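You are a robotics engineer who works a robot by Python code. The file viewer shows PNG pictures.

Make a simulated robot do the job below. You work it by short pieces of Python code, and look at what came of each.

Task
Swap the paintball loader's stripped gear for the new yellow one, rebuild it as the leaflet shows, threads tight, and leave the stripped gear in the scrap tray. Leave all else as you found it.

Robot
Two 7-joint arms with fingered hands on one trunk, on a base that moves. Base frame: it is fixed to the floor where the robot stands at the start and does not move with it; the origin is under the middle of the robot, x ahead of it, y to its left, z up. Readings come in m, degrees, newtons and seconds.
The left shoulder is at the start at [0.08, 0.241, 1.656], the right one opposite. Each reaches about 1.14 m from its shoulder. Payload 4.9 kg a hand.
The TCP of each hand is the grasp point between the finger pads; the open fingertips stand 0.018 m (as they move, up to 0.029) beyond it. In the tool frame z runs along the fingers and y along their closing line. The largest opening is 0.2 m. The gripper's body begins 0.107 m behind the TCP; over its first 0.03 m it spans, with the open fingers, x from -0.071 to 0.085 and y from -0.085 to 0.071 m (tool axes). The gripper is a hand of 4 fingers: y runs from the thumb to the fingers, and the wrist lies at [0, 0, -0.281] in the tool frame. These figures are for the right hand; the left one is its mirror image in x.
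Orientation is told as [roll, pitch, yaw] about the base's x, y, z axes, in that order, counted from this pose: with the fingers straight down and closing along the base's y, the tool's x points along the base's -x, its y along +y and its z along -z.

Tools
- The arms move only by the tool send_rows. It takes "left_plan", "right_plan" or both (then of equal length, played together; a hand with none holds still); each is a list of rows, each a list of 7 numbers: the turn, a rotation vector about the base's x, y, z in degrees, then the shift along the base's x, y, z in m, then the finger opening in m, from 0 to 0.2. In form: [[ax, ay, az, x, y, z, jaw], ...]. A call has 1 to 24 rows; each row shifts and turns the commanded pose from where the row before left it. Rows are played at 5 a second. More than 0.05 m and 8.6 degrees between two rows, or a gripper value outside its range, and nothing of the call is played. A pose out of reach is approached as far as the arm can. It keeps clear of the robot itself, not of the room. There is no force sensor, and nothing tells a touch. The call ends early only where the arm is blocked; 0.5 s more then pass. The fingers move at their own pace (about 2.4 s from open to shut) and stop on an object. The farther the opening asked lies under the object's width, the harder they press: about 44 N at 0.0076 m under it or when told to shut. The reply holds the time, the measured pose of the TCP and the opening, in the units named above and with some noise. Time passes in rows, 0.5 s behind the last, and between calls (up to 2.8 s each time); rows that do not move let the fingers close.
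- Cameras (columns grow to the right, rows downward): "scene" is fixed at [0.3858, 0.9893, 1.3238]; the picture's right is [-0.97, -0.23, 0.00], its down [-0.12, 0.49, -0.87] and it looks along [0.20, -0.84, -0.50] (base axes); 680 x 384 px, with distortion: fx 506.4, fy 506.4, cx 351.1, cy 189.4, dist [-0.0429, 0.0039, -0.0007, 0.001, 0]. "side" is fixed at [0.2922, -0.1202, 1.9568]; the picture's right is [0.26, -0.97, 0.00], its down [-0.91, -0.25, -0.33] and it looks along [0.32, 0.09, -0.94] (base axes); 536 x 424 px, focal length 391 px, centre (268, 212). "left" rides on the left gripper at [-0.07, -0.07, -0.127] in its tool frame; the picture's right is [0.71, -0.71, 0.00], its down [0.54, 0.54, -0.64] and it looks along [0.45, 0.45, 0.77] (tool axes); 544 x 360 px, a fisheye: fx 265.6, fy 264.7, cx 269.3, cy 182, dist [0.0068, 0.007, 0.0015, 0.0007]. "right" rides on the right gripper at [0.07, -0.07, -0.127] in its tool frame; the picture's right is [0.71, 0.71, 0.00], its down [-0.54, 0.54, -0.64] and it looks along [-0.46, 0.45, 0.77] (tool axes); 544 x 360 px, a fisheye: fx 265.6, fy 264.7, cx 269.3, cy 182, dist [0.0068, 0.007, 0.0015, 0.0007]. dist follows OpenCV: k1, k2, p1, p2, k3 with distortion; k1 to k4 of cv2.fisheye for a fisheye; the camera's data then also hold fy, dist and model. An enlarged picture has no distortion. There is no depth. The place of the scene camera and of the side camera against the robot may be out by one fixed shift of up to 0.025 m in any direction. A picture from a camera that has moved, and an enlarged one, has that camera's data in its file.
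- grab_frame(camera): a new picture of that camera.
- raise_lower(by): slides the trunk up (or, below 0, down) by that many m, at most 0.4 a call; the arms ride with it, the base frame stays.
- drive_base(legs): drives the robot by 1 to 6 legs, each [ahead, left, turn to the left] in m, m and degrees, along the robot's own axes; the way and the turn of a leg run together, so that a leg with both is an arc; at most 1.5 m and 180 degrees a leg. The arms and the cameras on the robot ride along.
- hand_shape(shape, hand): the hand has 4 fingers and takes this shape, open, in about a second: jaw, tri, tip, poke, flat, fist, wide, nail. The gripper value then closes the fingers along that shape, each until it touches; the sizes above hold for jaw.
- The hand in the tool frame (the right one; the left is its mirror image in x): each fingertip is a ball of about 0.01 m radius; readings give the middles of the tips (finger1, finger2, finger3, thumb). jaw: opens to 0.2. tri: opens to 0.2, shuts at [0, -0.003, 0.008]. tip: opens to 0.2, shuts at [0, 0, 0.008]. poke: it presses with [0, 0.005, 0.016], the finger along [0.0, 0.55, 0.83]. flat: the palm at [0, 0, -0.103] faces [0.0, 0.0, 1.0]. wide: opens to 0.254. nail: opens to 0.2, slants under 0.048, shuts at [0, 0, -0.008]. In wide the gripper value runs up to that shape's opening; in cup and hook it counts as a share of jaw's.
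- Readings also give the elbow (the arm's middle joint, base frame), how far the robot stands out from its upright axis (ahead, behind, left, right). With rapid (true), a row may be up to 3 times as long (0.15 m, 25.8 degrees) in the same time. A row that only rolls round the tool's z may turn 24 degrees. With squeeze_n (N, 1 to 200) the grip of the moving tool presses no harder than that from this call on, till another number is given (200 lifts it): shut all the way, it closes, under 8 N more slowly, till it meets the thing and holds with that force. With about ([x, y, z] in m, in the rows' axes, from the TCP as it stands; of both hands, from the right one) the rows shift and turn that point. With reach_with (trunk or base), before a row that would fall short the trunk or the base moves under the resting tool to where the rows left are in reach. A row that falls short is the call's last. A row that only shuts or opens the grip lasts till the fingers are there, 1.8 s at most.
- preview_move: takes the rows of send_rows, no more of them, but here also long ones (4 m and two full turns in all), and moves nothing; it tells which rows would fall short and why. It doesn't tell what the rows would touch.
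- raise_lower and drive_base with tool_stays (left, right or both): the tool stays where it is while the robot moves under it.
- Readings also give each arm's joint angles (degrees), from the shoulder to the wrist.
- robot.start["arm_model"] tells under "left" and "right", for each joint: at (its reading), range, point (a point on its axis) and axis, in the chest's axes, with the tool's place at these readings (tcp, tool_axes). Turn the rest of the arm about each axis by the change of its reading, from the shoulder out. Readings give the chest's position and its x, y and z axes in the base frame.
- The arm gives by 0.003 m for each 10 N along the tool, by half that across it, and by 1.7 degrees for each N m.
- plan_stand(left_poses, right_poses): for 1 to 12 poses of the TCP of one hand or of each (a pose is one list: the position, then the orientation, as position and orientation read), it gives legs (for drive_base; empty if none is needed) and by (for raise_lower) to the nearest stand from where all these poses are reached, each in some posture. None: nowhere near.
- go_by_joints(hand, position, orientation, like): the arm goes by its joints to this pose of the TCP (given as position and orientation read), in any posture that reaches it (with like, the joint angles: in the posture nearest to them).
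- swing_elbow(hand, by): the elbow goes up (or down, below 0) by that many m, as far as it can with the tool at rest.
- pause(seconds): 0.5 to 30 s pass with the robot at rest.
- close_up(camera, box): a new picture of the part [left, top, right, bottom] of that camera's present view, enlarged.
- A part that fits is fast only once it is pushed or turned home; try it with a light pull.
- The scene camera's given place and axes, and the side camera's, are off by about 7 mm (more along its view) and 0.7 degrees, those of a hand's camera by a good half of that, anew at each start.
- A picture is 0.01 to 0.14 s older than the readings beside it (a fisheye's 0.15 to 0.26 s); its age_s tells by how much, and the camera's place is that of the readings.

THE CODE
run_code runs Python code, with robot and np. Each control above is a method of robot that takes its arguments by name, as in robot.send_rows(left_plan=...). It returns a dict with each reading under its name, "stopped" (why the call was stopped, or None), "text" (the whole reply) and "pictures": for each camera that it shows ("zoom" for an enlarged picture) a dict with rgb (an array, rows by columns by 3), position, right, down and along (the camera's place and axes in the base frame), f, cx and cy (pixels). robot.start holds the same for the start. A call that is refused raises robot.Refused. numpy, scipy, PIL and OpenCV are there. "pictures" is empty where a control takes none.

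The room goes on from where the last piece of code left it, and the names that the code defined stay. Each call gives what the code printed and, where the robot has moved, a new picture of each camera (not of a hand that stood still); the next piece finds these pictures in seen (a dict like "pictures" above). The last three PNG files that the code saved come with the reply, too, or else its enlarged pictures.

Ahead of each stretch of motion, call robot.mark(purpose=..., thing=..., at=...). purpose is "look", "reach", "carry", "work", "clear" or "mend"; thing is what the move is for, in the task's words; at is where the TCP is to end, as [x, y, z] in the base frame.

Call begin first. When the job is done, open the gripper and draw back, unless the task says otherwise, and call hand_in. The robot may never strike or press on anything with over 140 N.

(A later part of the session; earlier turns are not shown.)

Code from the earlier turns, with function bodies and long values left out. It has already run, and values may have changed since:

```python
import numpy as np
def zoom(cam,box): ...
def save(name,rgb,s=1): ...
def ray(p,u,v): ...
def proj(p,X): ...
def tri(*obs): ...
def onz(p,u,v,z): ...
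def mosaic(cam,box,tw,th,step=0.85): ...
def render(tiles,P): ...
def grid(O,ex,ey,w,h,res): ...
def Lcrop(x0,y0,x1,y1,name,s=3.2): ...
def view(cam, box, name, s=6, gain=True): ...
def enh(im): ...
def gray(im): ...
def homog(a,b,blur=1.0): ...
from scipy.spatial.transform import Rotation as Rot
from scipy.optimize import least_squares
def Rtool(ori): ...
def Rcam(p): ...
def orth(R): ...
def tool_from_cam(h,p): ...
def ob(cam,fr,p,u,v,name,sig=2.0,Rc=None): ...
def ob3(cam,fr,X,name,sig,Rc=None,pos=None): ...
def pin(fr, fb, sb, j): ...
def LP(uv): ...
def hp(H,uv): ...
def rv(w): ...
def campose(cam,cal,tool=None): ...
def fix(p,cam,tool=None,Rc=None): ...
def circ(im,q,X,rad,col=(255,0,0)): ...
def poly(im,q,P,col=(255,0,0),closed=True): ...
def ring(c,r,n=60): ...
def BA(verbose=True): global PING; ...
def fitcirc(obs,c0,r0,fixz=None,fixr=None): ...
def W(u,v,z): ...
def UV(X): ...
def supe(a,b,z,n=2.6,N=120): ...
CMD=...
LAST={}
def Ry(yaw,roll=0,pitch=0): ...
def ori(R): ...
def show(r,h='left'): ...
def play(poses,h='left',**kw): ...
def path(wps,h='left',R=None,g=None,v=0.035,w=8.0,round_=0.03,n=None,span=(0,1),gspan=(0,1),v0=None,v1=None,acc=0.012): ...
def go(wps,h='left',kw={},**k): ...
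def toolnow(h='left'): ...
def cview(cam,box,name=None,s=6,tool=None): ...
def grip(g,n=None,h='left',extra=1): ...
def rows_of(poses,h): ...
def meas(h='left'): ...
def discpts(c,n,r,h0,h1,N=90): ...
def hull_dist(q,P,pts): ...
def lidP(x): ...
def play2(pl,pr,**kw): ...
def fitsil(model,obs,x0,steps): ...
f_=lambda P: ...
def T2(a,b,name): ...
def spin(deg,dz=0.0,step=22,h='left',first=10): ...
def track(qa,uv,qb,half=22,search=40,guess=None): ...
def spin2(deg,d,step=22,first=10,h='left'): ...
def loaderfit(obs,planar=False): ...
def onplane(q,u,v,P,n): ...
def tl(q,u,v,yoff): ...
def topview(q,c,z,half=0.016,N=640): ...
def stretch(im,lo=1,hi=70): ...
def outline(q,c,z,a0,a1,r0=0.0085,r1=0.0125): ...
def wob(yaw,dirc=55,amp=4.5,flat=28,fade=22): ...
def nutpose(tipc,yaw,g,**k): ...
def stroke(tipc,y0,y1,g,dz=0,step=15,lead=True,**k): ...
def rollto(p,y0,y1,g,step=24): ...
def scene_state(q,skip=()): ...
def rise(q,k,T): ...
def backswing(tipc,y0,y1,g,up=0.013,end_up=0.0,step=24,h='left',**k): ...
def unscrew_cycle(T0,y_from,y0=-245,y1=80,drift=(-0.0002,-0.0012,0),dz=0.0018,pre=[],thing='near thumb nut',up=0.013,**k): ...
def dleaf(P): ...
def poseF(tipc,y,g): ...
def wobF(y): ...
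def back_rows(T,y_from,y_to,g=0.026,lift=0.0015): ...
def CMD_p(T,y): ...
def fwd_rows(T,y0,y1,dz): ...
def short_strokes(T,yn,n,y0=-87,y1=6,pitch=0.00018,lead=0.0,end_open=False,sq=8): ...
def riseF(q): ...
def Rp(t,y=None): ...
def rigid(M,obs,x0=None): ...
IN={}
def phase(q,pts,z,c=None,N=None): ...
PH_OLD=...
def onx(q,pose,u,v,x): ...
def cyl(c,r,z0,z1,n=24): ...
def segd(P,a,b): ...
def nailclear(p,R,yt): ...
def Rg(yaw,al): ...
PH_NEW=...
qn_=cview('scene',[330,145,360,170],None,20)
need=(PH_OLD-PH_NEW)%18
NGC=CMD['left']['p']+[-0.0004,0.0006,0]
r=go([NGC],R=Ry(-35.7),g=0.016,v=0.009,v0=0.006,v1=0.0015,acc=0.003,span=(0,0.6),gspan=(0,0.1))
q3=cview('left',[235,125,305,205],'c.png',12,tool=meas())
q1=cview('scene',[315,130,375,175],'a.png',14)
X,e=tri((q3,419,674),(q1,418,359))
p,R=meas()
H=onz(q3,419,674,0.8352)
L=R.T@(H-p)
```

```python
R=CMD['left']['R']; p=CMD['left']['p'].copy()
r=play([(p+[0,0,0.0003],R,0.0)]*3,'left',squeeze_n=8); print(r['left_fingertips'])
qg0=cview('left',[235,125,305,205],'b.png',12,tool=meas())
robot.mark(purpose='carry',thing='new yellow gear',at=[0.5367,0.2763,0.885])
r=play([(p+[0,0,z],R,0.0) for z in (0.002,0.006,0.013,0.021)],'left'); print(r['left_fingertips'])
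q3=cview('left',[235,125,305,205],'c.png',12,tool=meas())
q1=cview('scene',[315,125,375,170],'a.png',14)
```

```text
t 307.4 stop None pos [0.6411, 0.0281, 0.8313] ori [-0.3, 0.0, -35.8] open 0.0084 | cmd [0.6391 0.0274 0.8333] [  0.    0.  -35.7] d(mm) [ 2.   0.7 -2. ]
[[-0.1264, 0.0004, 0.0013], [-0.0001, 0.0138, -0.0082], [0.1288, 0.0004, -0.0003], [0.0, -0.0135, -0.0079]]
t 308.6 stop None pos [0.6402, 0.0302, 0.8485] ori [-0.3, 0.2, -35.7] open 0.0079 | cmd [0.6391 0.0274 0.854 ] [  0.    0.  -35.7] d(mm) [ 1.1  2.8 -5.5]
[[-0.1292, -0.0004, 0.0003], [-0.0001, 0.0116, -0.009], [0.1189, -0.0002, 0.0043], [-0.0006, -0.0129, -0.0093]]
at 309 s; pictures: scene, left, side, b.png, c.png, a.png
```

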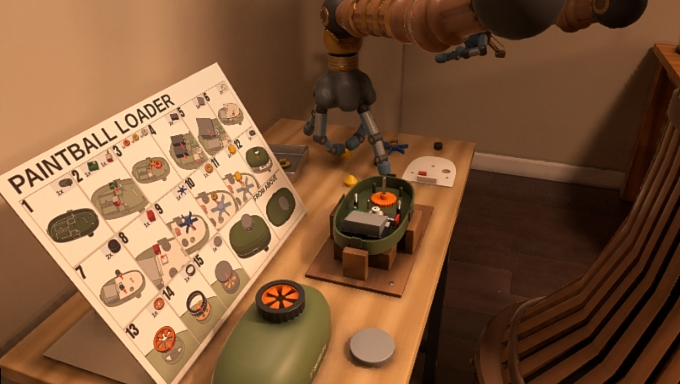

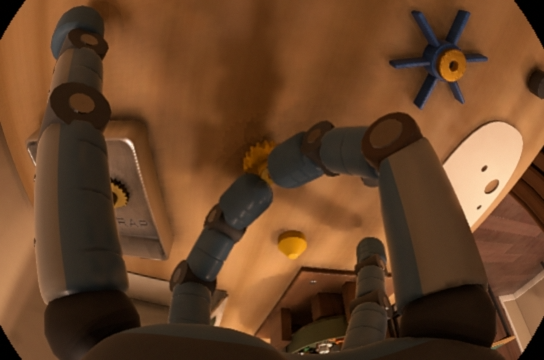

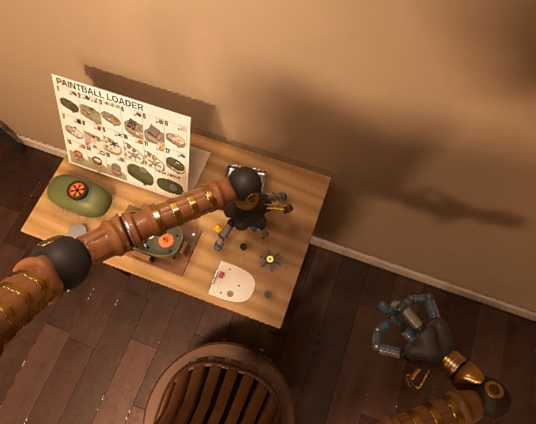

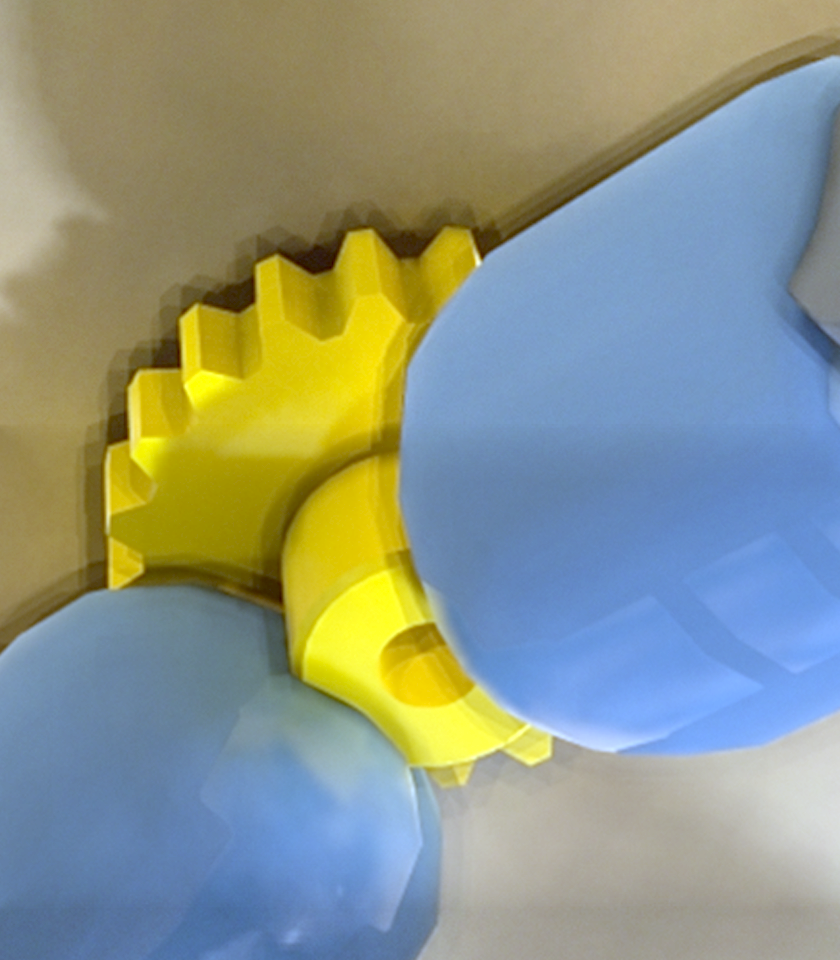

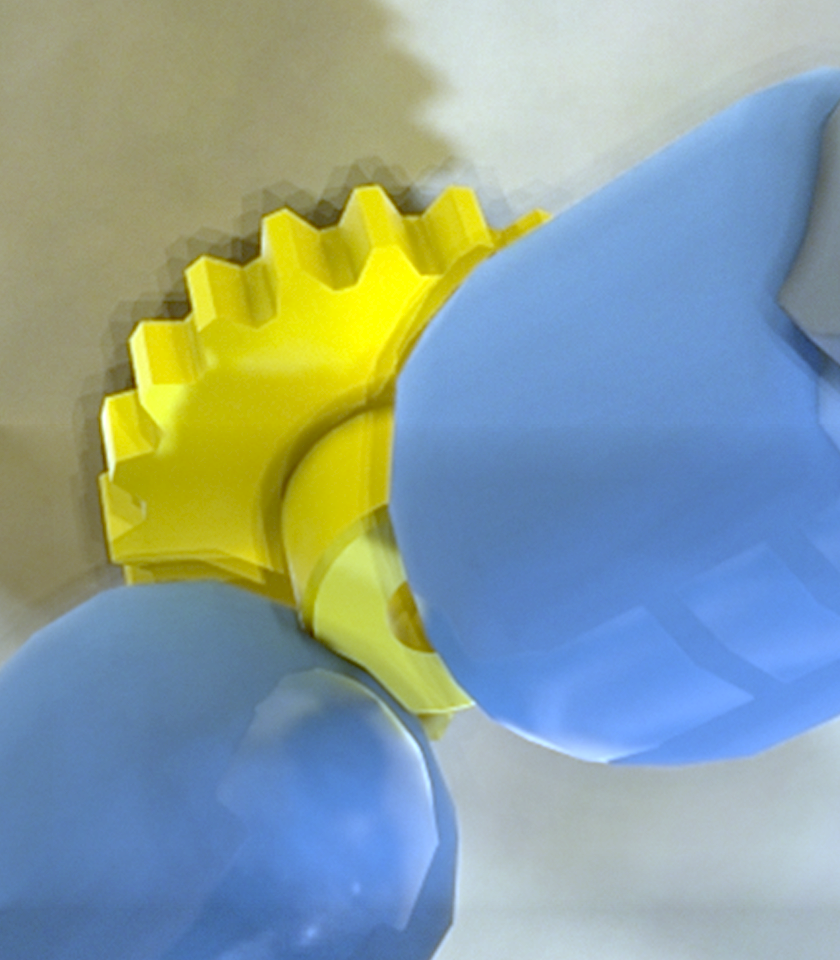

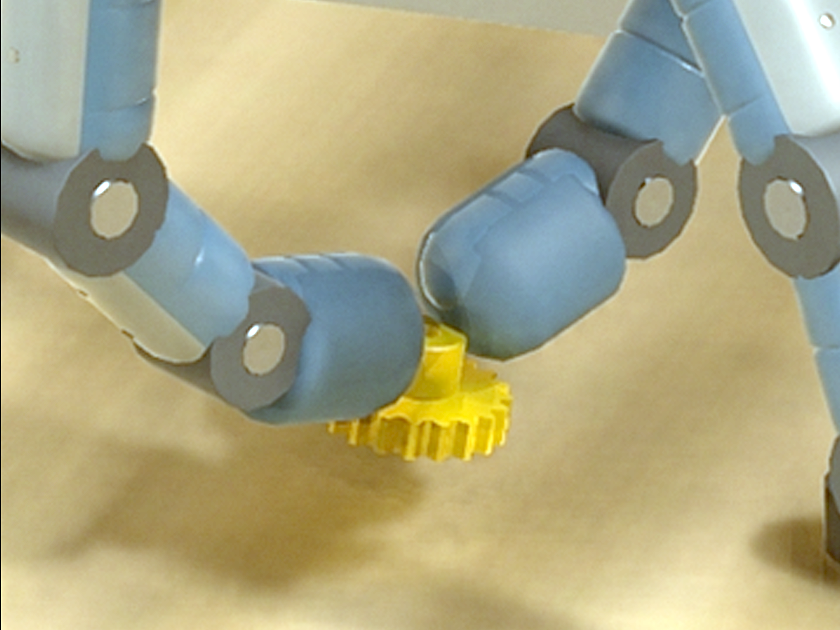

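```python
p=CMD['left']['p'].copy()
r=go([[p[0]-0.005,p[1]+0.01,0.945],[0.545,0.20,0.955],[0.5362,0.2735,0.953],[0.5362,0.2735,0.922]],R=Ry(-5.5),v=0.03,span=(0.2,0.7),round_=0.03,v0=0.008,v1=0.003,acc=0.006); print(r['left_fingertips'])
q3=cview('left',[235,105,305,195],'c.png',12,tool=meas())
q1=cview('scene',[345,165,400,215],'a.png',18)
```

```text
t 312.9 stop None pos [0.5379, 0.2749, 0.9185] ori [-0.1, 0.3, -5.6] open 0.0054 | cmd [0.5362 0.2735 0.922 ] [ 0.   0.  -5.5] d(mm) [ 1.7  1.4 -3.5]
[[-0.1292, -0.0004, 0.0003], [0.0008, 0.0137, -0.0073], [0.1145, 0.0, 0.0058], [0.0006, -0.0123, -0.0101]]
at 313 s; pictures: scene, left, side, c.png, a.png
```

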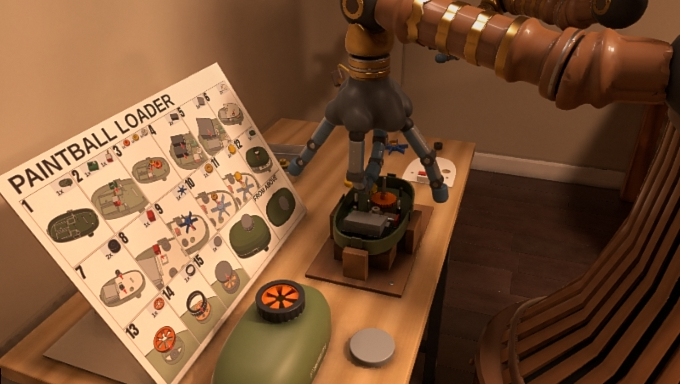

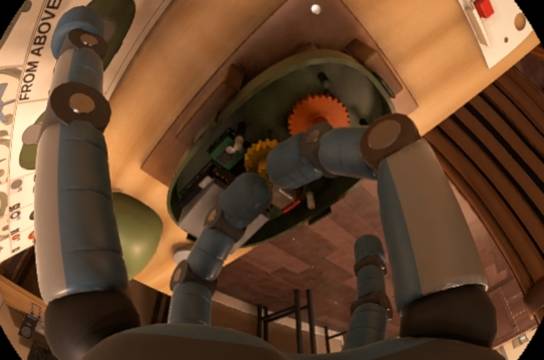

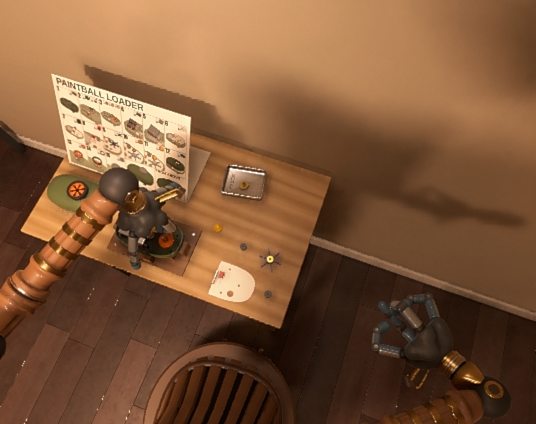

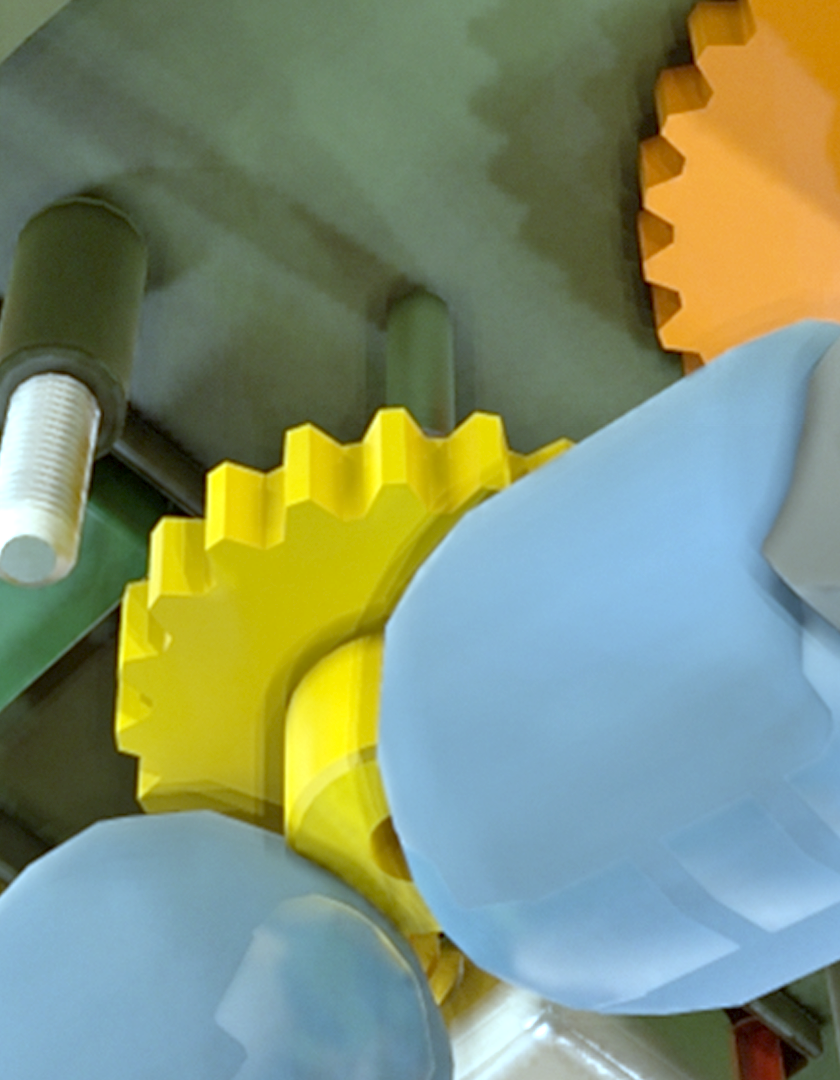

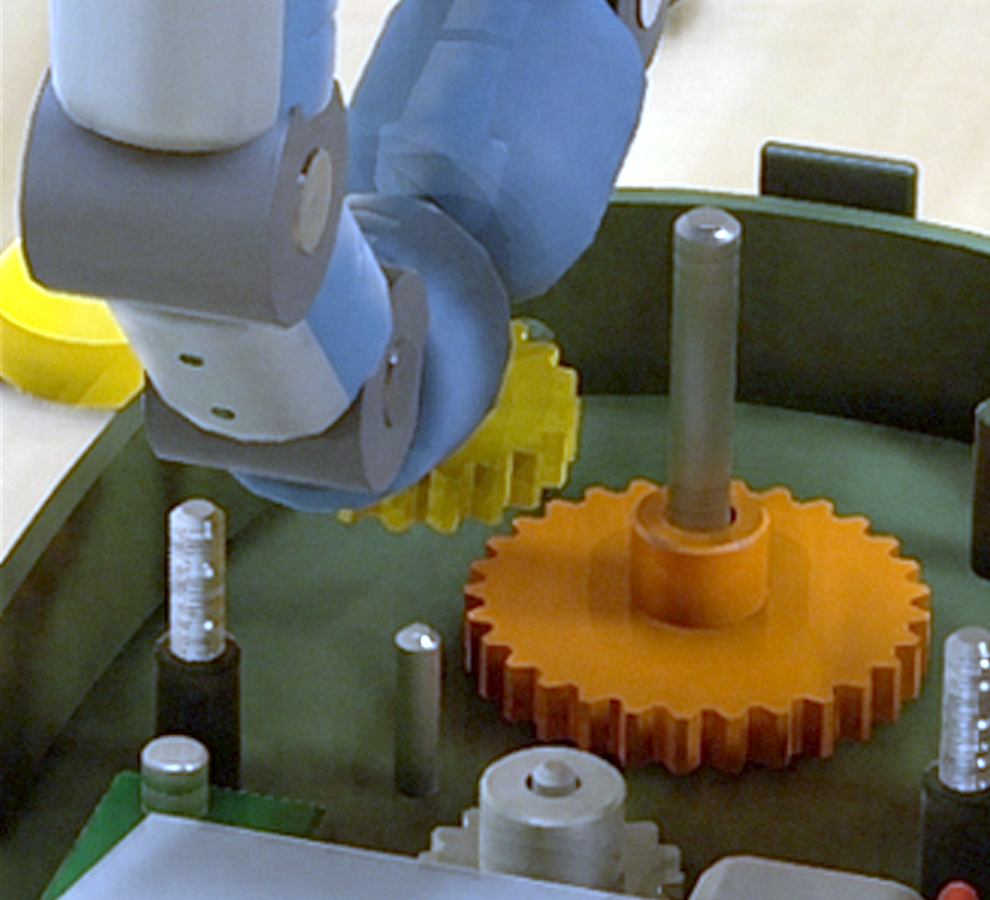

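```python
from PIL import Image, ImageDraw
GT,GH,GR=0.0068,0.0155,0.0149
def gearpts(x):
    Rm=rv(np.array([x[3],x[4],0]))
    def P(k,z,r=GR): a=x[5]+np.radians(18*k); return x[:3]+Rm@np.array([r*np.cos(a),r*np.sin(a),z])
    return P,Rm
def gearfit(hobs,x0,sobs=(),hole=None):
    def f(x):
        P,Rm=gearpts(x); out=[]
        for q,k,z,uv in hobs: out+=list((proj(q,P(k,z))-np.array(uv))/q['f']*np.linalg.norm(x[:3]-q['position']))
        for q,z,uv in sobs:
            e=min((proj(q,P(k,z))-np.array(uv) for k in range(20)),key=lambda e:e@e); out+=list(e/q['f']*np.linalg.norm(x[:3]-q['position'])*0.7)
        if hole:
            for q,r,z,uv in hole:
                pts=np.array([proj(q,P(k,z,r)) for k in np.arange(0,20,0.1)]); out.append(np.linalg.norm(pts-np.array(uv),axis=1).min()/q['f']*np.linalg.norm(x[:3]-q['position']))
        return np.array(out)
    s=least_squares(f,x0,x_scale=[.001]*3+[.03]*3); x=s.x; P,Rm=gearpts(x)
    print('bottom centre',x[:3].round(4),'axis',Rm[:,2].round(3),'tilt',round(np.degrees(np.hypot(x[3],x[4])),1),'phase',round(np.degrees(x[5])%18,1),'rms mm',round(1000*np.sqrt((s.fun**2).mean()),2)); return x
def geardraw(q,x,name):
    im=Image.fromarray(np.ascontiguousarray(q['rgb'])); d=ImageDraw.Draw(im); P,Rm=gearpts(x)
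    for k in range(20):
        a,b=proj(q,P(k,0)),proj(q,P(k,GT)); d.line([tuple(a),tuple(b)],fill=(255,0,0))
    for r,z in ((0.0061,GH),(0.0061,GT),(0.0024,GH),(0.0024,0)):
        d.line([tuple(proj(q,P(k,z,r))) for k in np.arange(0,20.1,0.5)],fill=(0,0,255))
    im.save(name)
hobs=[(q3,0,0,(392,408)),(q3,0,GT,(394,485)),(q3,1,0,(297,428)),(q3,1,GT,(297,504)),(q3,2,0,(215,467)),(q3,2,GT,(215,545)),(q3,3,0,(156,525)),(q3,3,GT,(155,603)),(q3,4,0,(124,592)),(q3,5,GT,(117,742)),(q3,6,GT,(142,803)),(q3,-1,0,(487,414))]
x0=np.array([0.5379,0.2749,0.905,0,0,np.radians(-45)])
xg=gearfit(hobs,x0,hole=[(q3,0.0024,GH,(370,845)),(q3,0.0061,GH,(287,830))])
xg=gearfit(hobs,xg,sobs=[(q1,0,(445,531)),(q1,0,(402,532)),(q1,0,(492,523)),(q1,0,(530,505)),(q1,0,(560,485))],hole=[(q3,0.0024,GH,(370,845)),(q3,0.0061,GH,(287,830))])
geardraw(q3,xg,'c.png'); geardraw(q1,xg,'a.png')
print('pin base by hand cam',onz(q3,420,318,0.8675),'by scene',onz(q1,417,638,0.8842), 'stud',onz(q3,27,559,0.9012),onz(q1,197,511,0.9012),tri((q3,27,559),(q1,197,511)))
```

```text
bottom centre [0.5377 0.2765 0.9019] axis [-0.058  0.02   0.998] tilt 3.5 phase 6.2 rms mm 0.14
bottom centre [0.5383 0.2751 0.904 ] axis [-0.046  0.036  0.998] tilt 3.3 phase 7.1 rms mm 0.17
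pin base by hand cam [0.537  0.2756 0.8675] by scene [0.537  0.2764 0.8842] stud [0.5559 0.2851 0.9012] [0.5554 0.2866 0.9012] (array([0.5557, 0.2855, 0.9005]), [0.0, 0.0])
at 313 s; pictures: c.png, a.png
```

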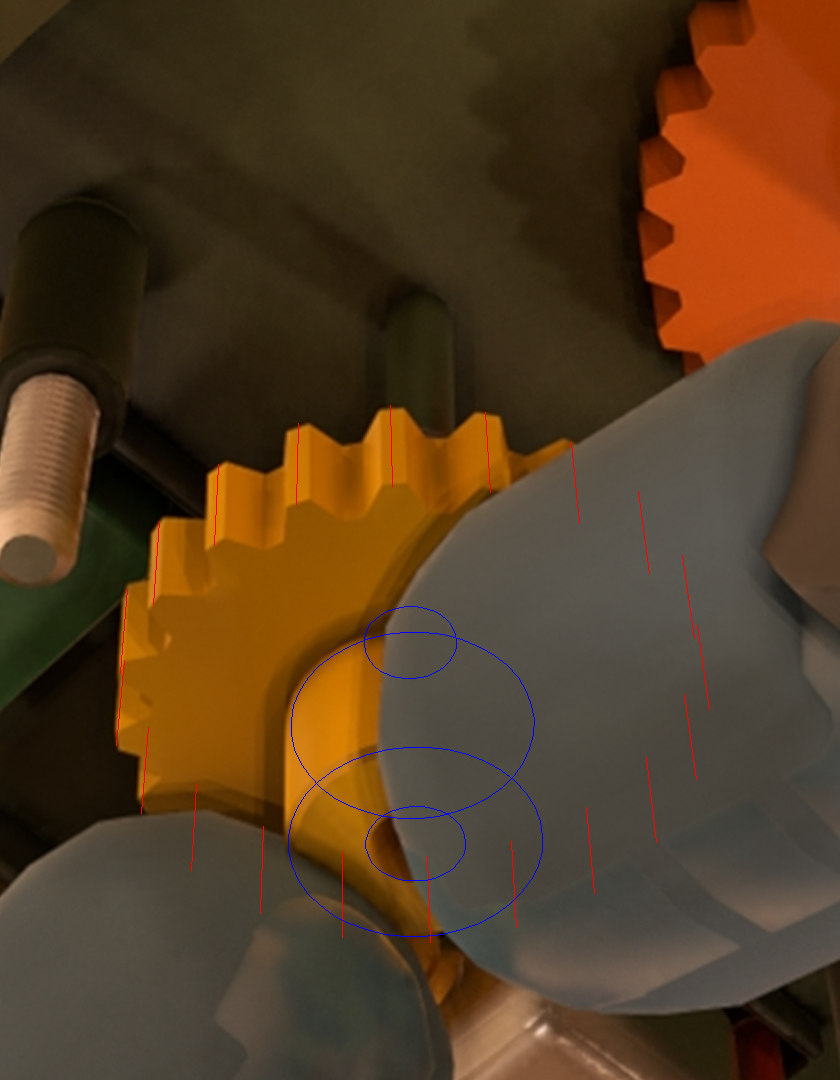

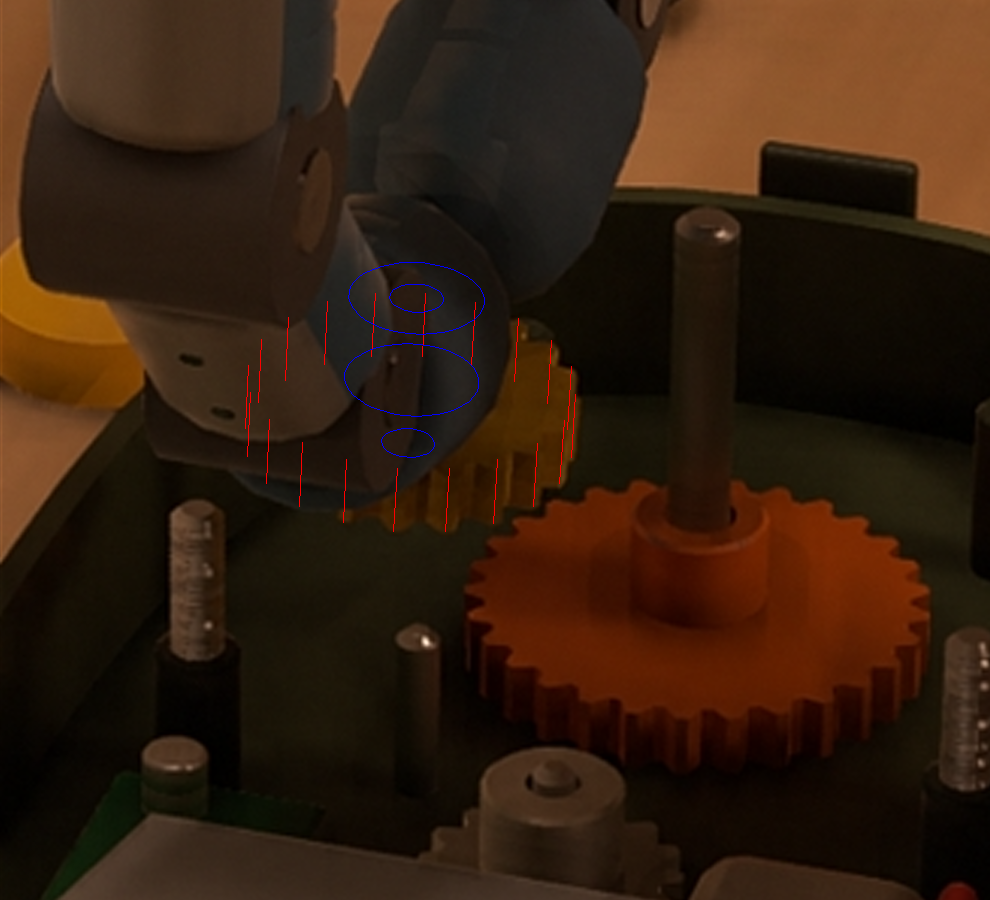

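```python
def move_part(c,axis,target,dyaw=0):
    """new command pose that brings point c (with axis) to target, upright"""
    w=np.cross(axis,[0,0,1]); D=rv(np.array([0,0,np.radians(dyaw)]))@rv(w)
    pm=meas()[0]; pn=np.array(target)+D@(pm-c)
    return CMD['left']['p']+(pn-pm),D@CMD['left']['R']
PIN=np.array([0.5370,0.2759,0.8838])
P_,Rm=gearpts(xg)
pn,Rn=move_part(xg[:3],Rm[:,2],PIN+[0,0,0.0035],dyaw=-1.5); print(pn,ori(Rn))
r=go([pn],R=Rn,v=0.006,v0=0.004,v1=0.0015,acc=0.003,span=(0,0.6)); print(r['left_fingertips'])
q3=cview('left',[235,105,305,195],'c.png',12,tool=meas())
q1=cview('scene',[345,165,400,215],'a.png',18)
```

```text
[0.5355 0.2738 0.9053] [ 1.7863  2.8193 -6.956 ]
t 314.2 stop None pos [0.5362, 0.2753, 0.9015] ori [1.5, 3.0, -7.2] open 0.0054 | cmd [0.5355 0.2738 0.9053] [ 1.8  2.8 -7. ] d(mm) [ 0.7  1.5 -3.8]
[[-0.1292, -0.0004, 0.0003], [0.0008, 0.0137, -0.0073], [0.1145, 0.0, 0.0058], [0.0006, -0.0123, -0.0101]]
at 314 s; pictures: scene, left, side, c.png, a.png
```

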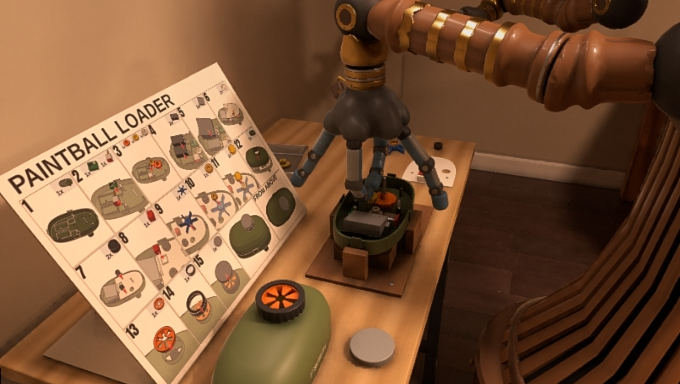

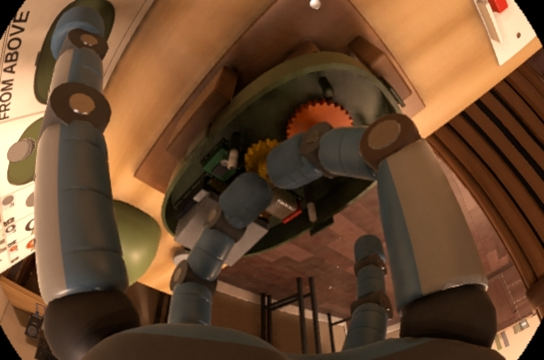

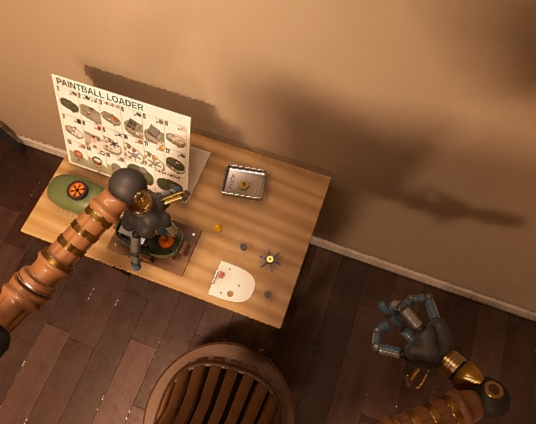

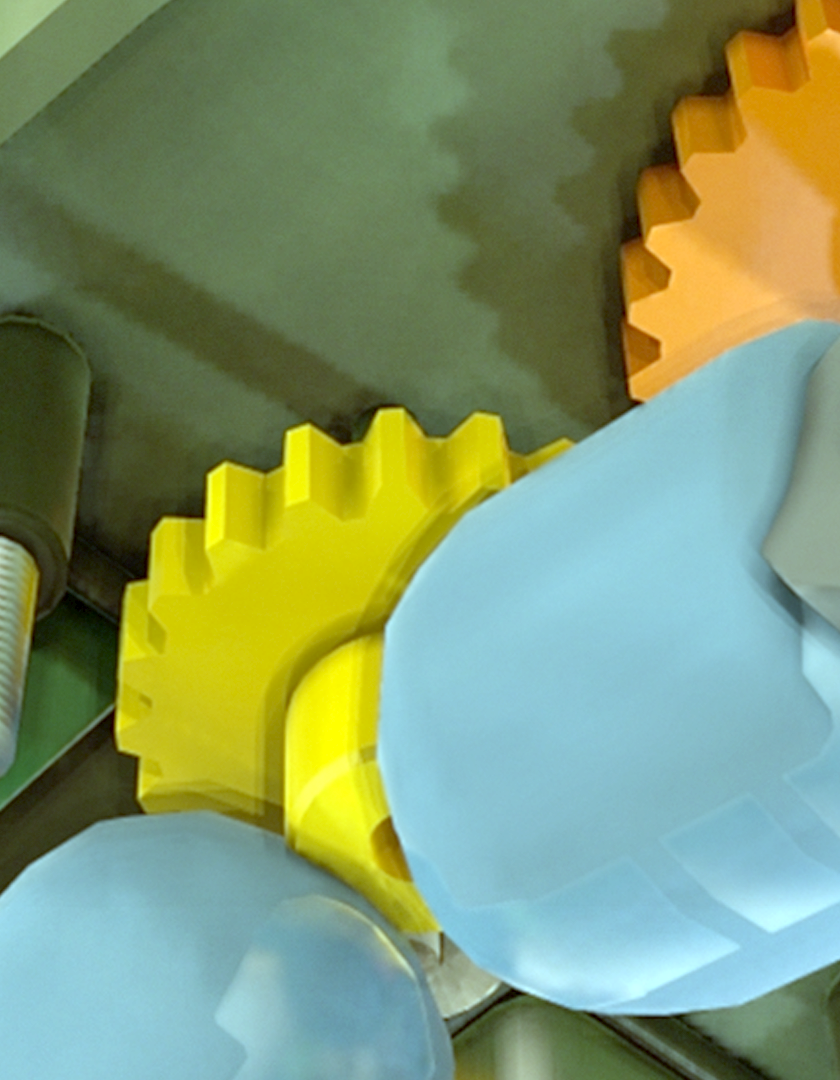

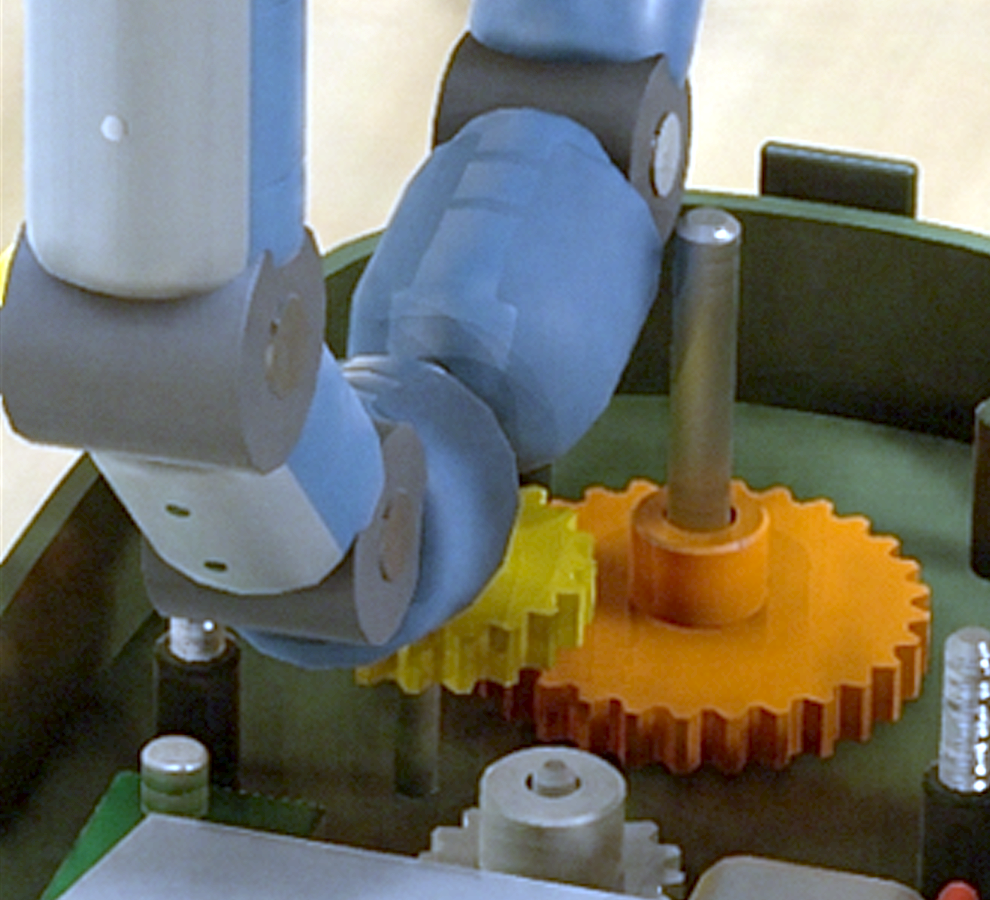

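```python
hobs=[(q3,k,z,uv) for _,k,z,uv in hobs]
xg=gearfit(hobs,np.r_[PIN+[0,0,0.0035],0,0,xg[5]],sobs=[(q1,0,(460,692)),(q1,0,(412,693)),(q1,0,(365,685)),(q1,0,(505,686)),(q1,0,(547,668)),(q1,0,(575,645))],hole=[(q3,0.0024,GH,(370,845)),(q3,0.0061,GH,(287,830))])
geardraw(q1,xg,'a.png')
qw=cview('left',[200,60,360,230],'c.png',6,tool=meas())
for k in ('studF','studN','shaft','cap','post1','pinW'): print(k,IN[k].round(4),proj(qw,IN[k]).round(0))
```

```text
bottom centre [0.5361 0.2759 0.8872] axis [-0.006  0.005  1.   ] tilt 0.4 phase 5.3 rms mm 0.16
studF [0.5555 0.286  0.9009] [189. 652.]
studN [0.4838 0.292  0.9006] [694. 970.]
shaft [0.5162 0.2469 0.9146] [808. 685.]
cap [0.5546 0.2989 0.8831] [146. 622.]
post1 [0.5382 0.2212 0.8861] [772. 185.]
pinW [0.5204 0.296  0.884 ] [416. 750.]
at 314 s; pictures: a.png, c.png
```

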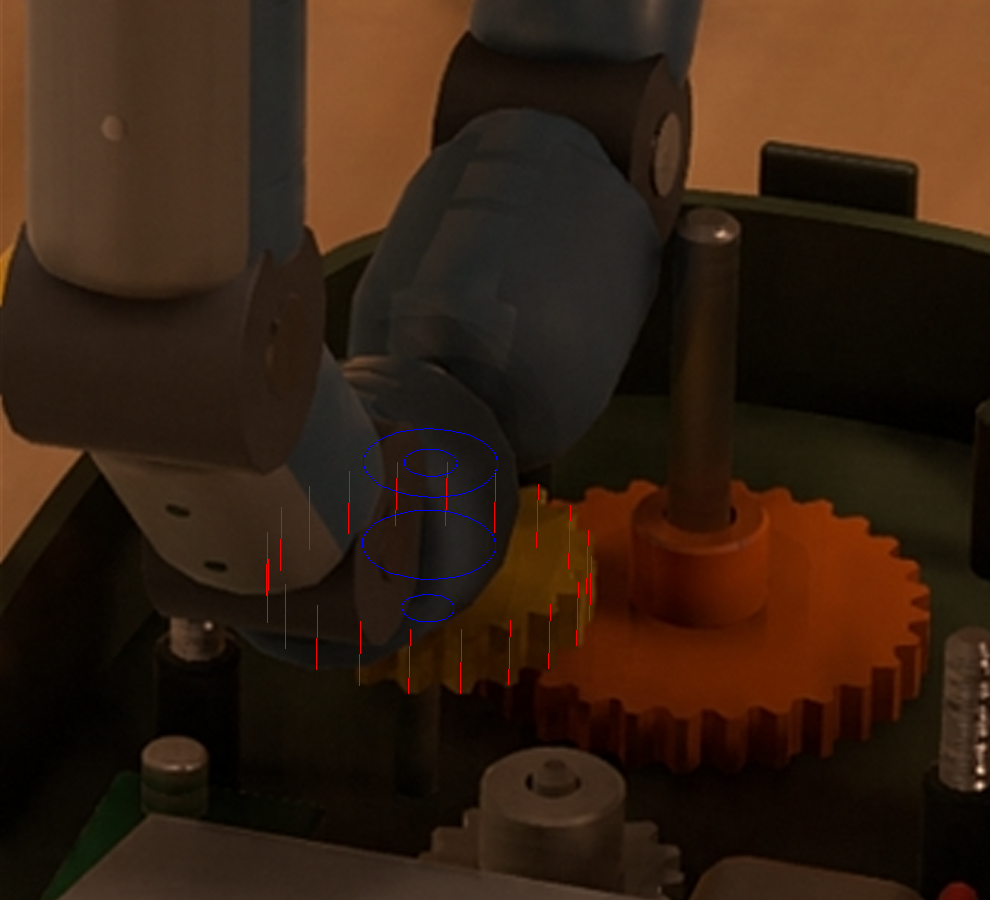

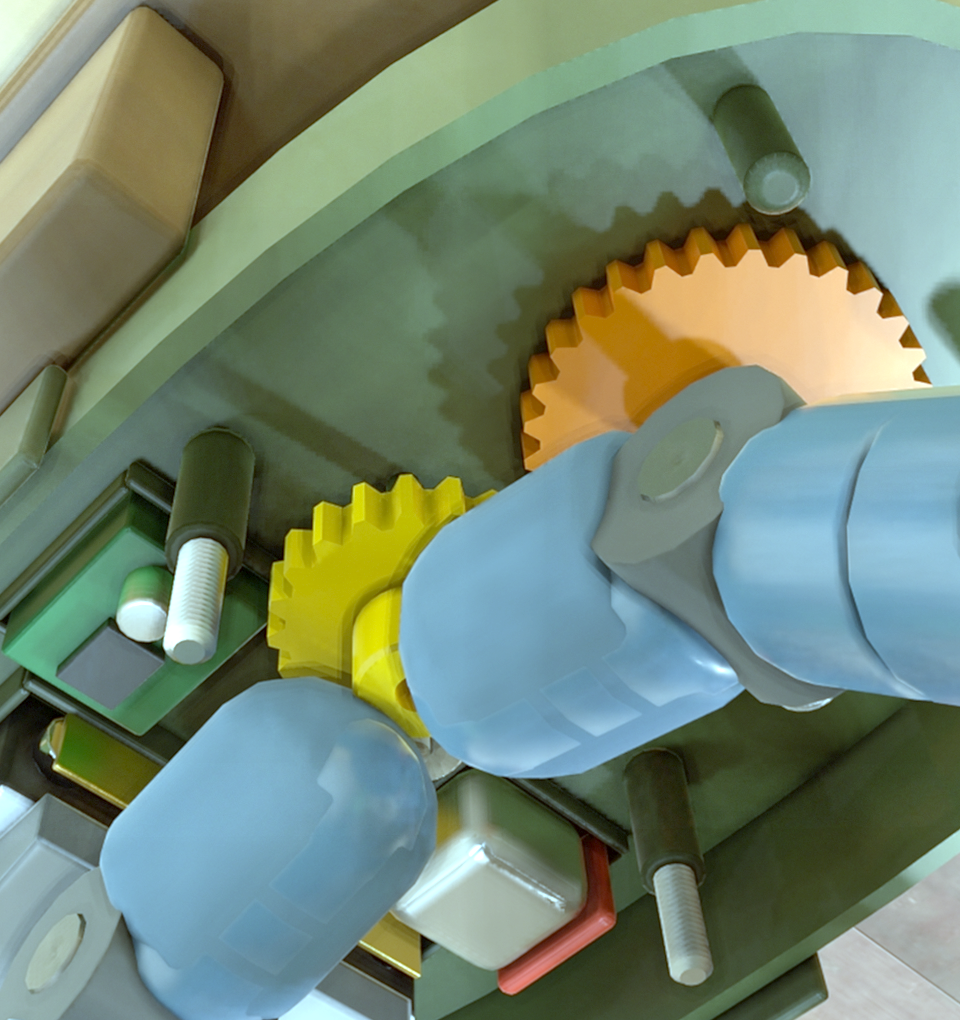

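```python
p=CMD['left']['p'].copy(); R=CMD['left']['R']; q3p=q3
r=play([(p+d,R,0.0) for d in np.array([[0.0006,0.0003,-0.001],[0.0008,0.0004,-0.0025],[0.0008,0.0004,-0.004],[0.0008,0.0004,-0.006],[0.0008,0.0004,-0.008]])],'left'); print(r['left_fingertips'])
q3=cview('left',[235,105,305,195],'c.png',12,tool=meas())
print([np.round(track(q3p,uv,q3,half=25,search=60)[1],1) for uv in ((394,485),(215,545),(370,845))])
q1=cview('scene',[345,165,400,215],'a.png',18)
```

```text
t 315.7 stop None pos [0.5376, 0.2755, 0.8928] ori [1.5, 3.0, -7.1] open 0.0055 | cmd [0.5363 0.2742 0.8973] [ 1.8  2.8 -7. ] d(mm) [ 1.3  1.3 -4.5]
[[-0.1292, -0.0004, 0.0003], [-0.0001, 0.0118, -0.0073], [0.1145, 0.0, 0.0058], [-0.0005, -0.0114, -0.0078]]
[array([ 3.4, -4. ], dtype=float32), array([-56.5,  32.9], dtype=float32), array([10.4, -4.4], dtype=float32)]
at 316 s; pictures: scene, left, side, c.png, a.png
```

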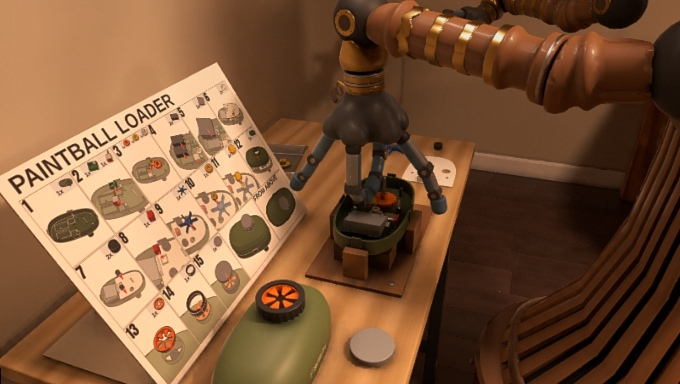

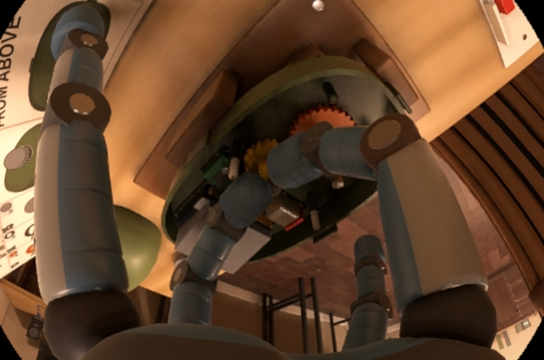

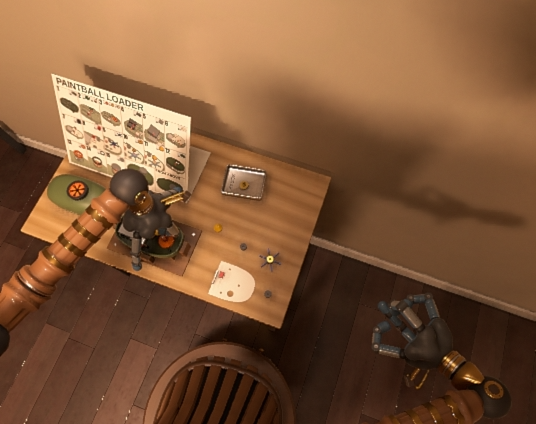

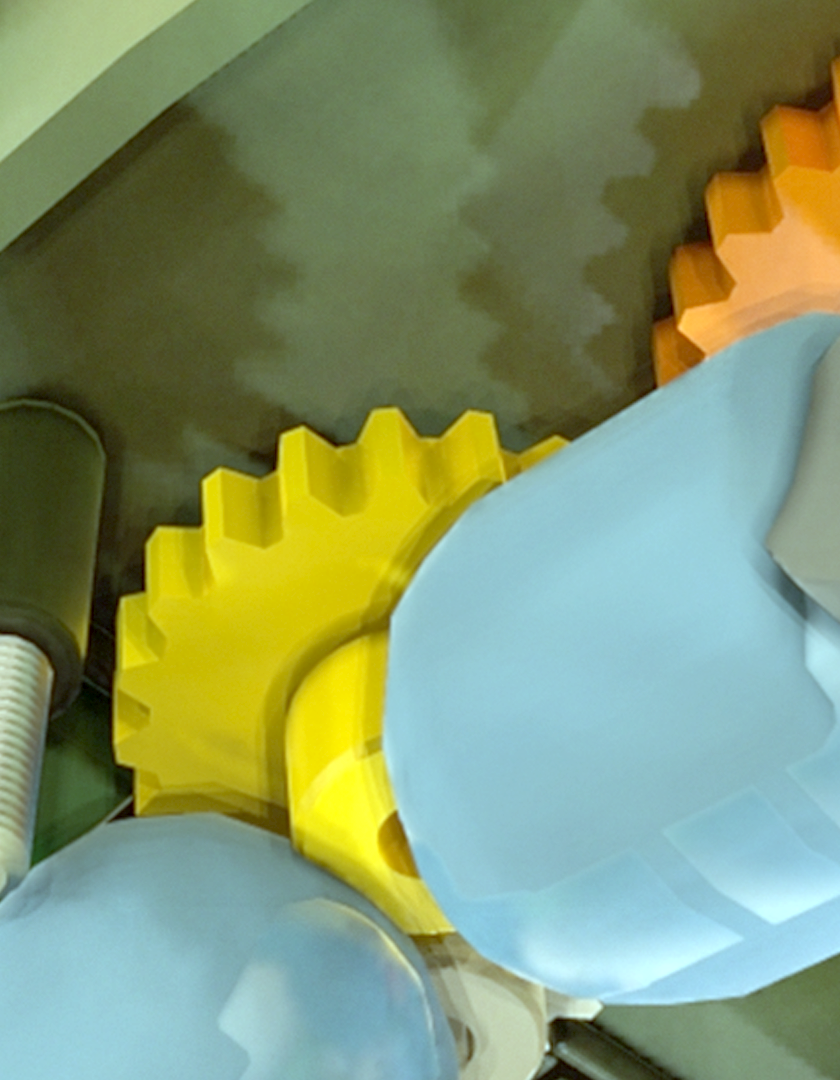

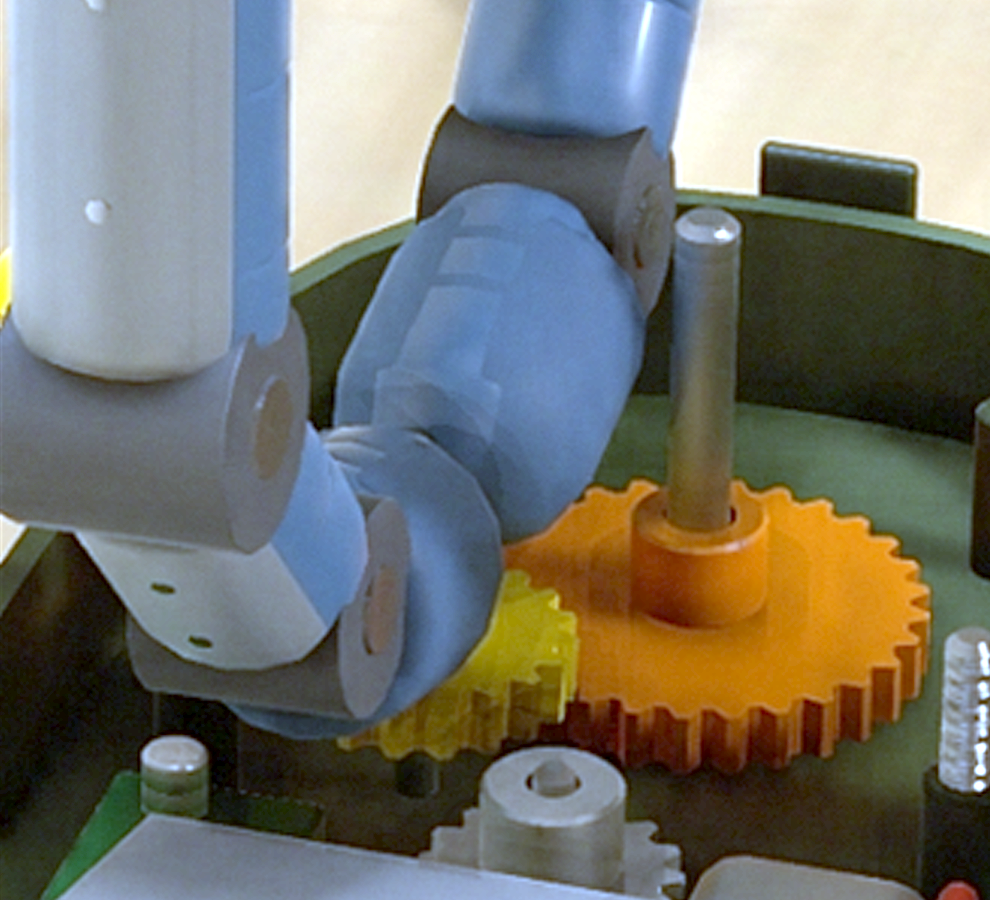

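```python
robot.mark(purpose='work',thing='new yellow gear',at=[0.5367,0.2763,0.881])
p=CMD['left']['p'].copy(); R=Rot.from_matrix(CMD['left']['R']); q3p=q3
Rn=rv(np.radians([1.0,-1.5,-0.7]))@CMD['left']['R']
ps=path([p+[-0.0005,0.0003,-0.0128]],R=Rn,v=0.003,v0=0.002,v1=0.001,acc=0.002,span=(0,0.7))
r=play(ps,'left'); print(r['left_fingertips'])
q3=cview('left',[215,105,325,215],'c.png',9,tool=meas())
q1=cview('scene',[345,165,400,215],'a.png',18)
```

```text
t 316.9 stop None pos [0.5365, 0.2769, 0.882] ori [2.7, 1.5, -7.6] open 0.0058 | cmd [0.5358 0.2745 0.8845] [ 3.   1.5 -7.6] d(mm) [ 0.7  2.4 -2.5]
[[-0.1292, -0.0004, 0.0003], [-0.0003, 0.0126, -0.008], [0.1145, 0.0, 0.0058], [-0.0005, -0.0114, -0.0078]]
at 317 s; pictures: scene, left, side, c.png, a.png
```

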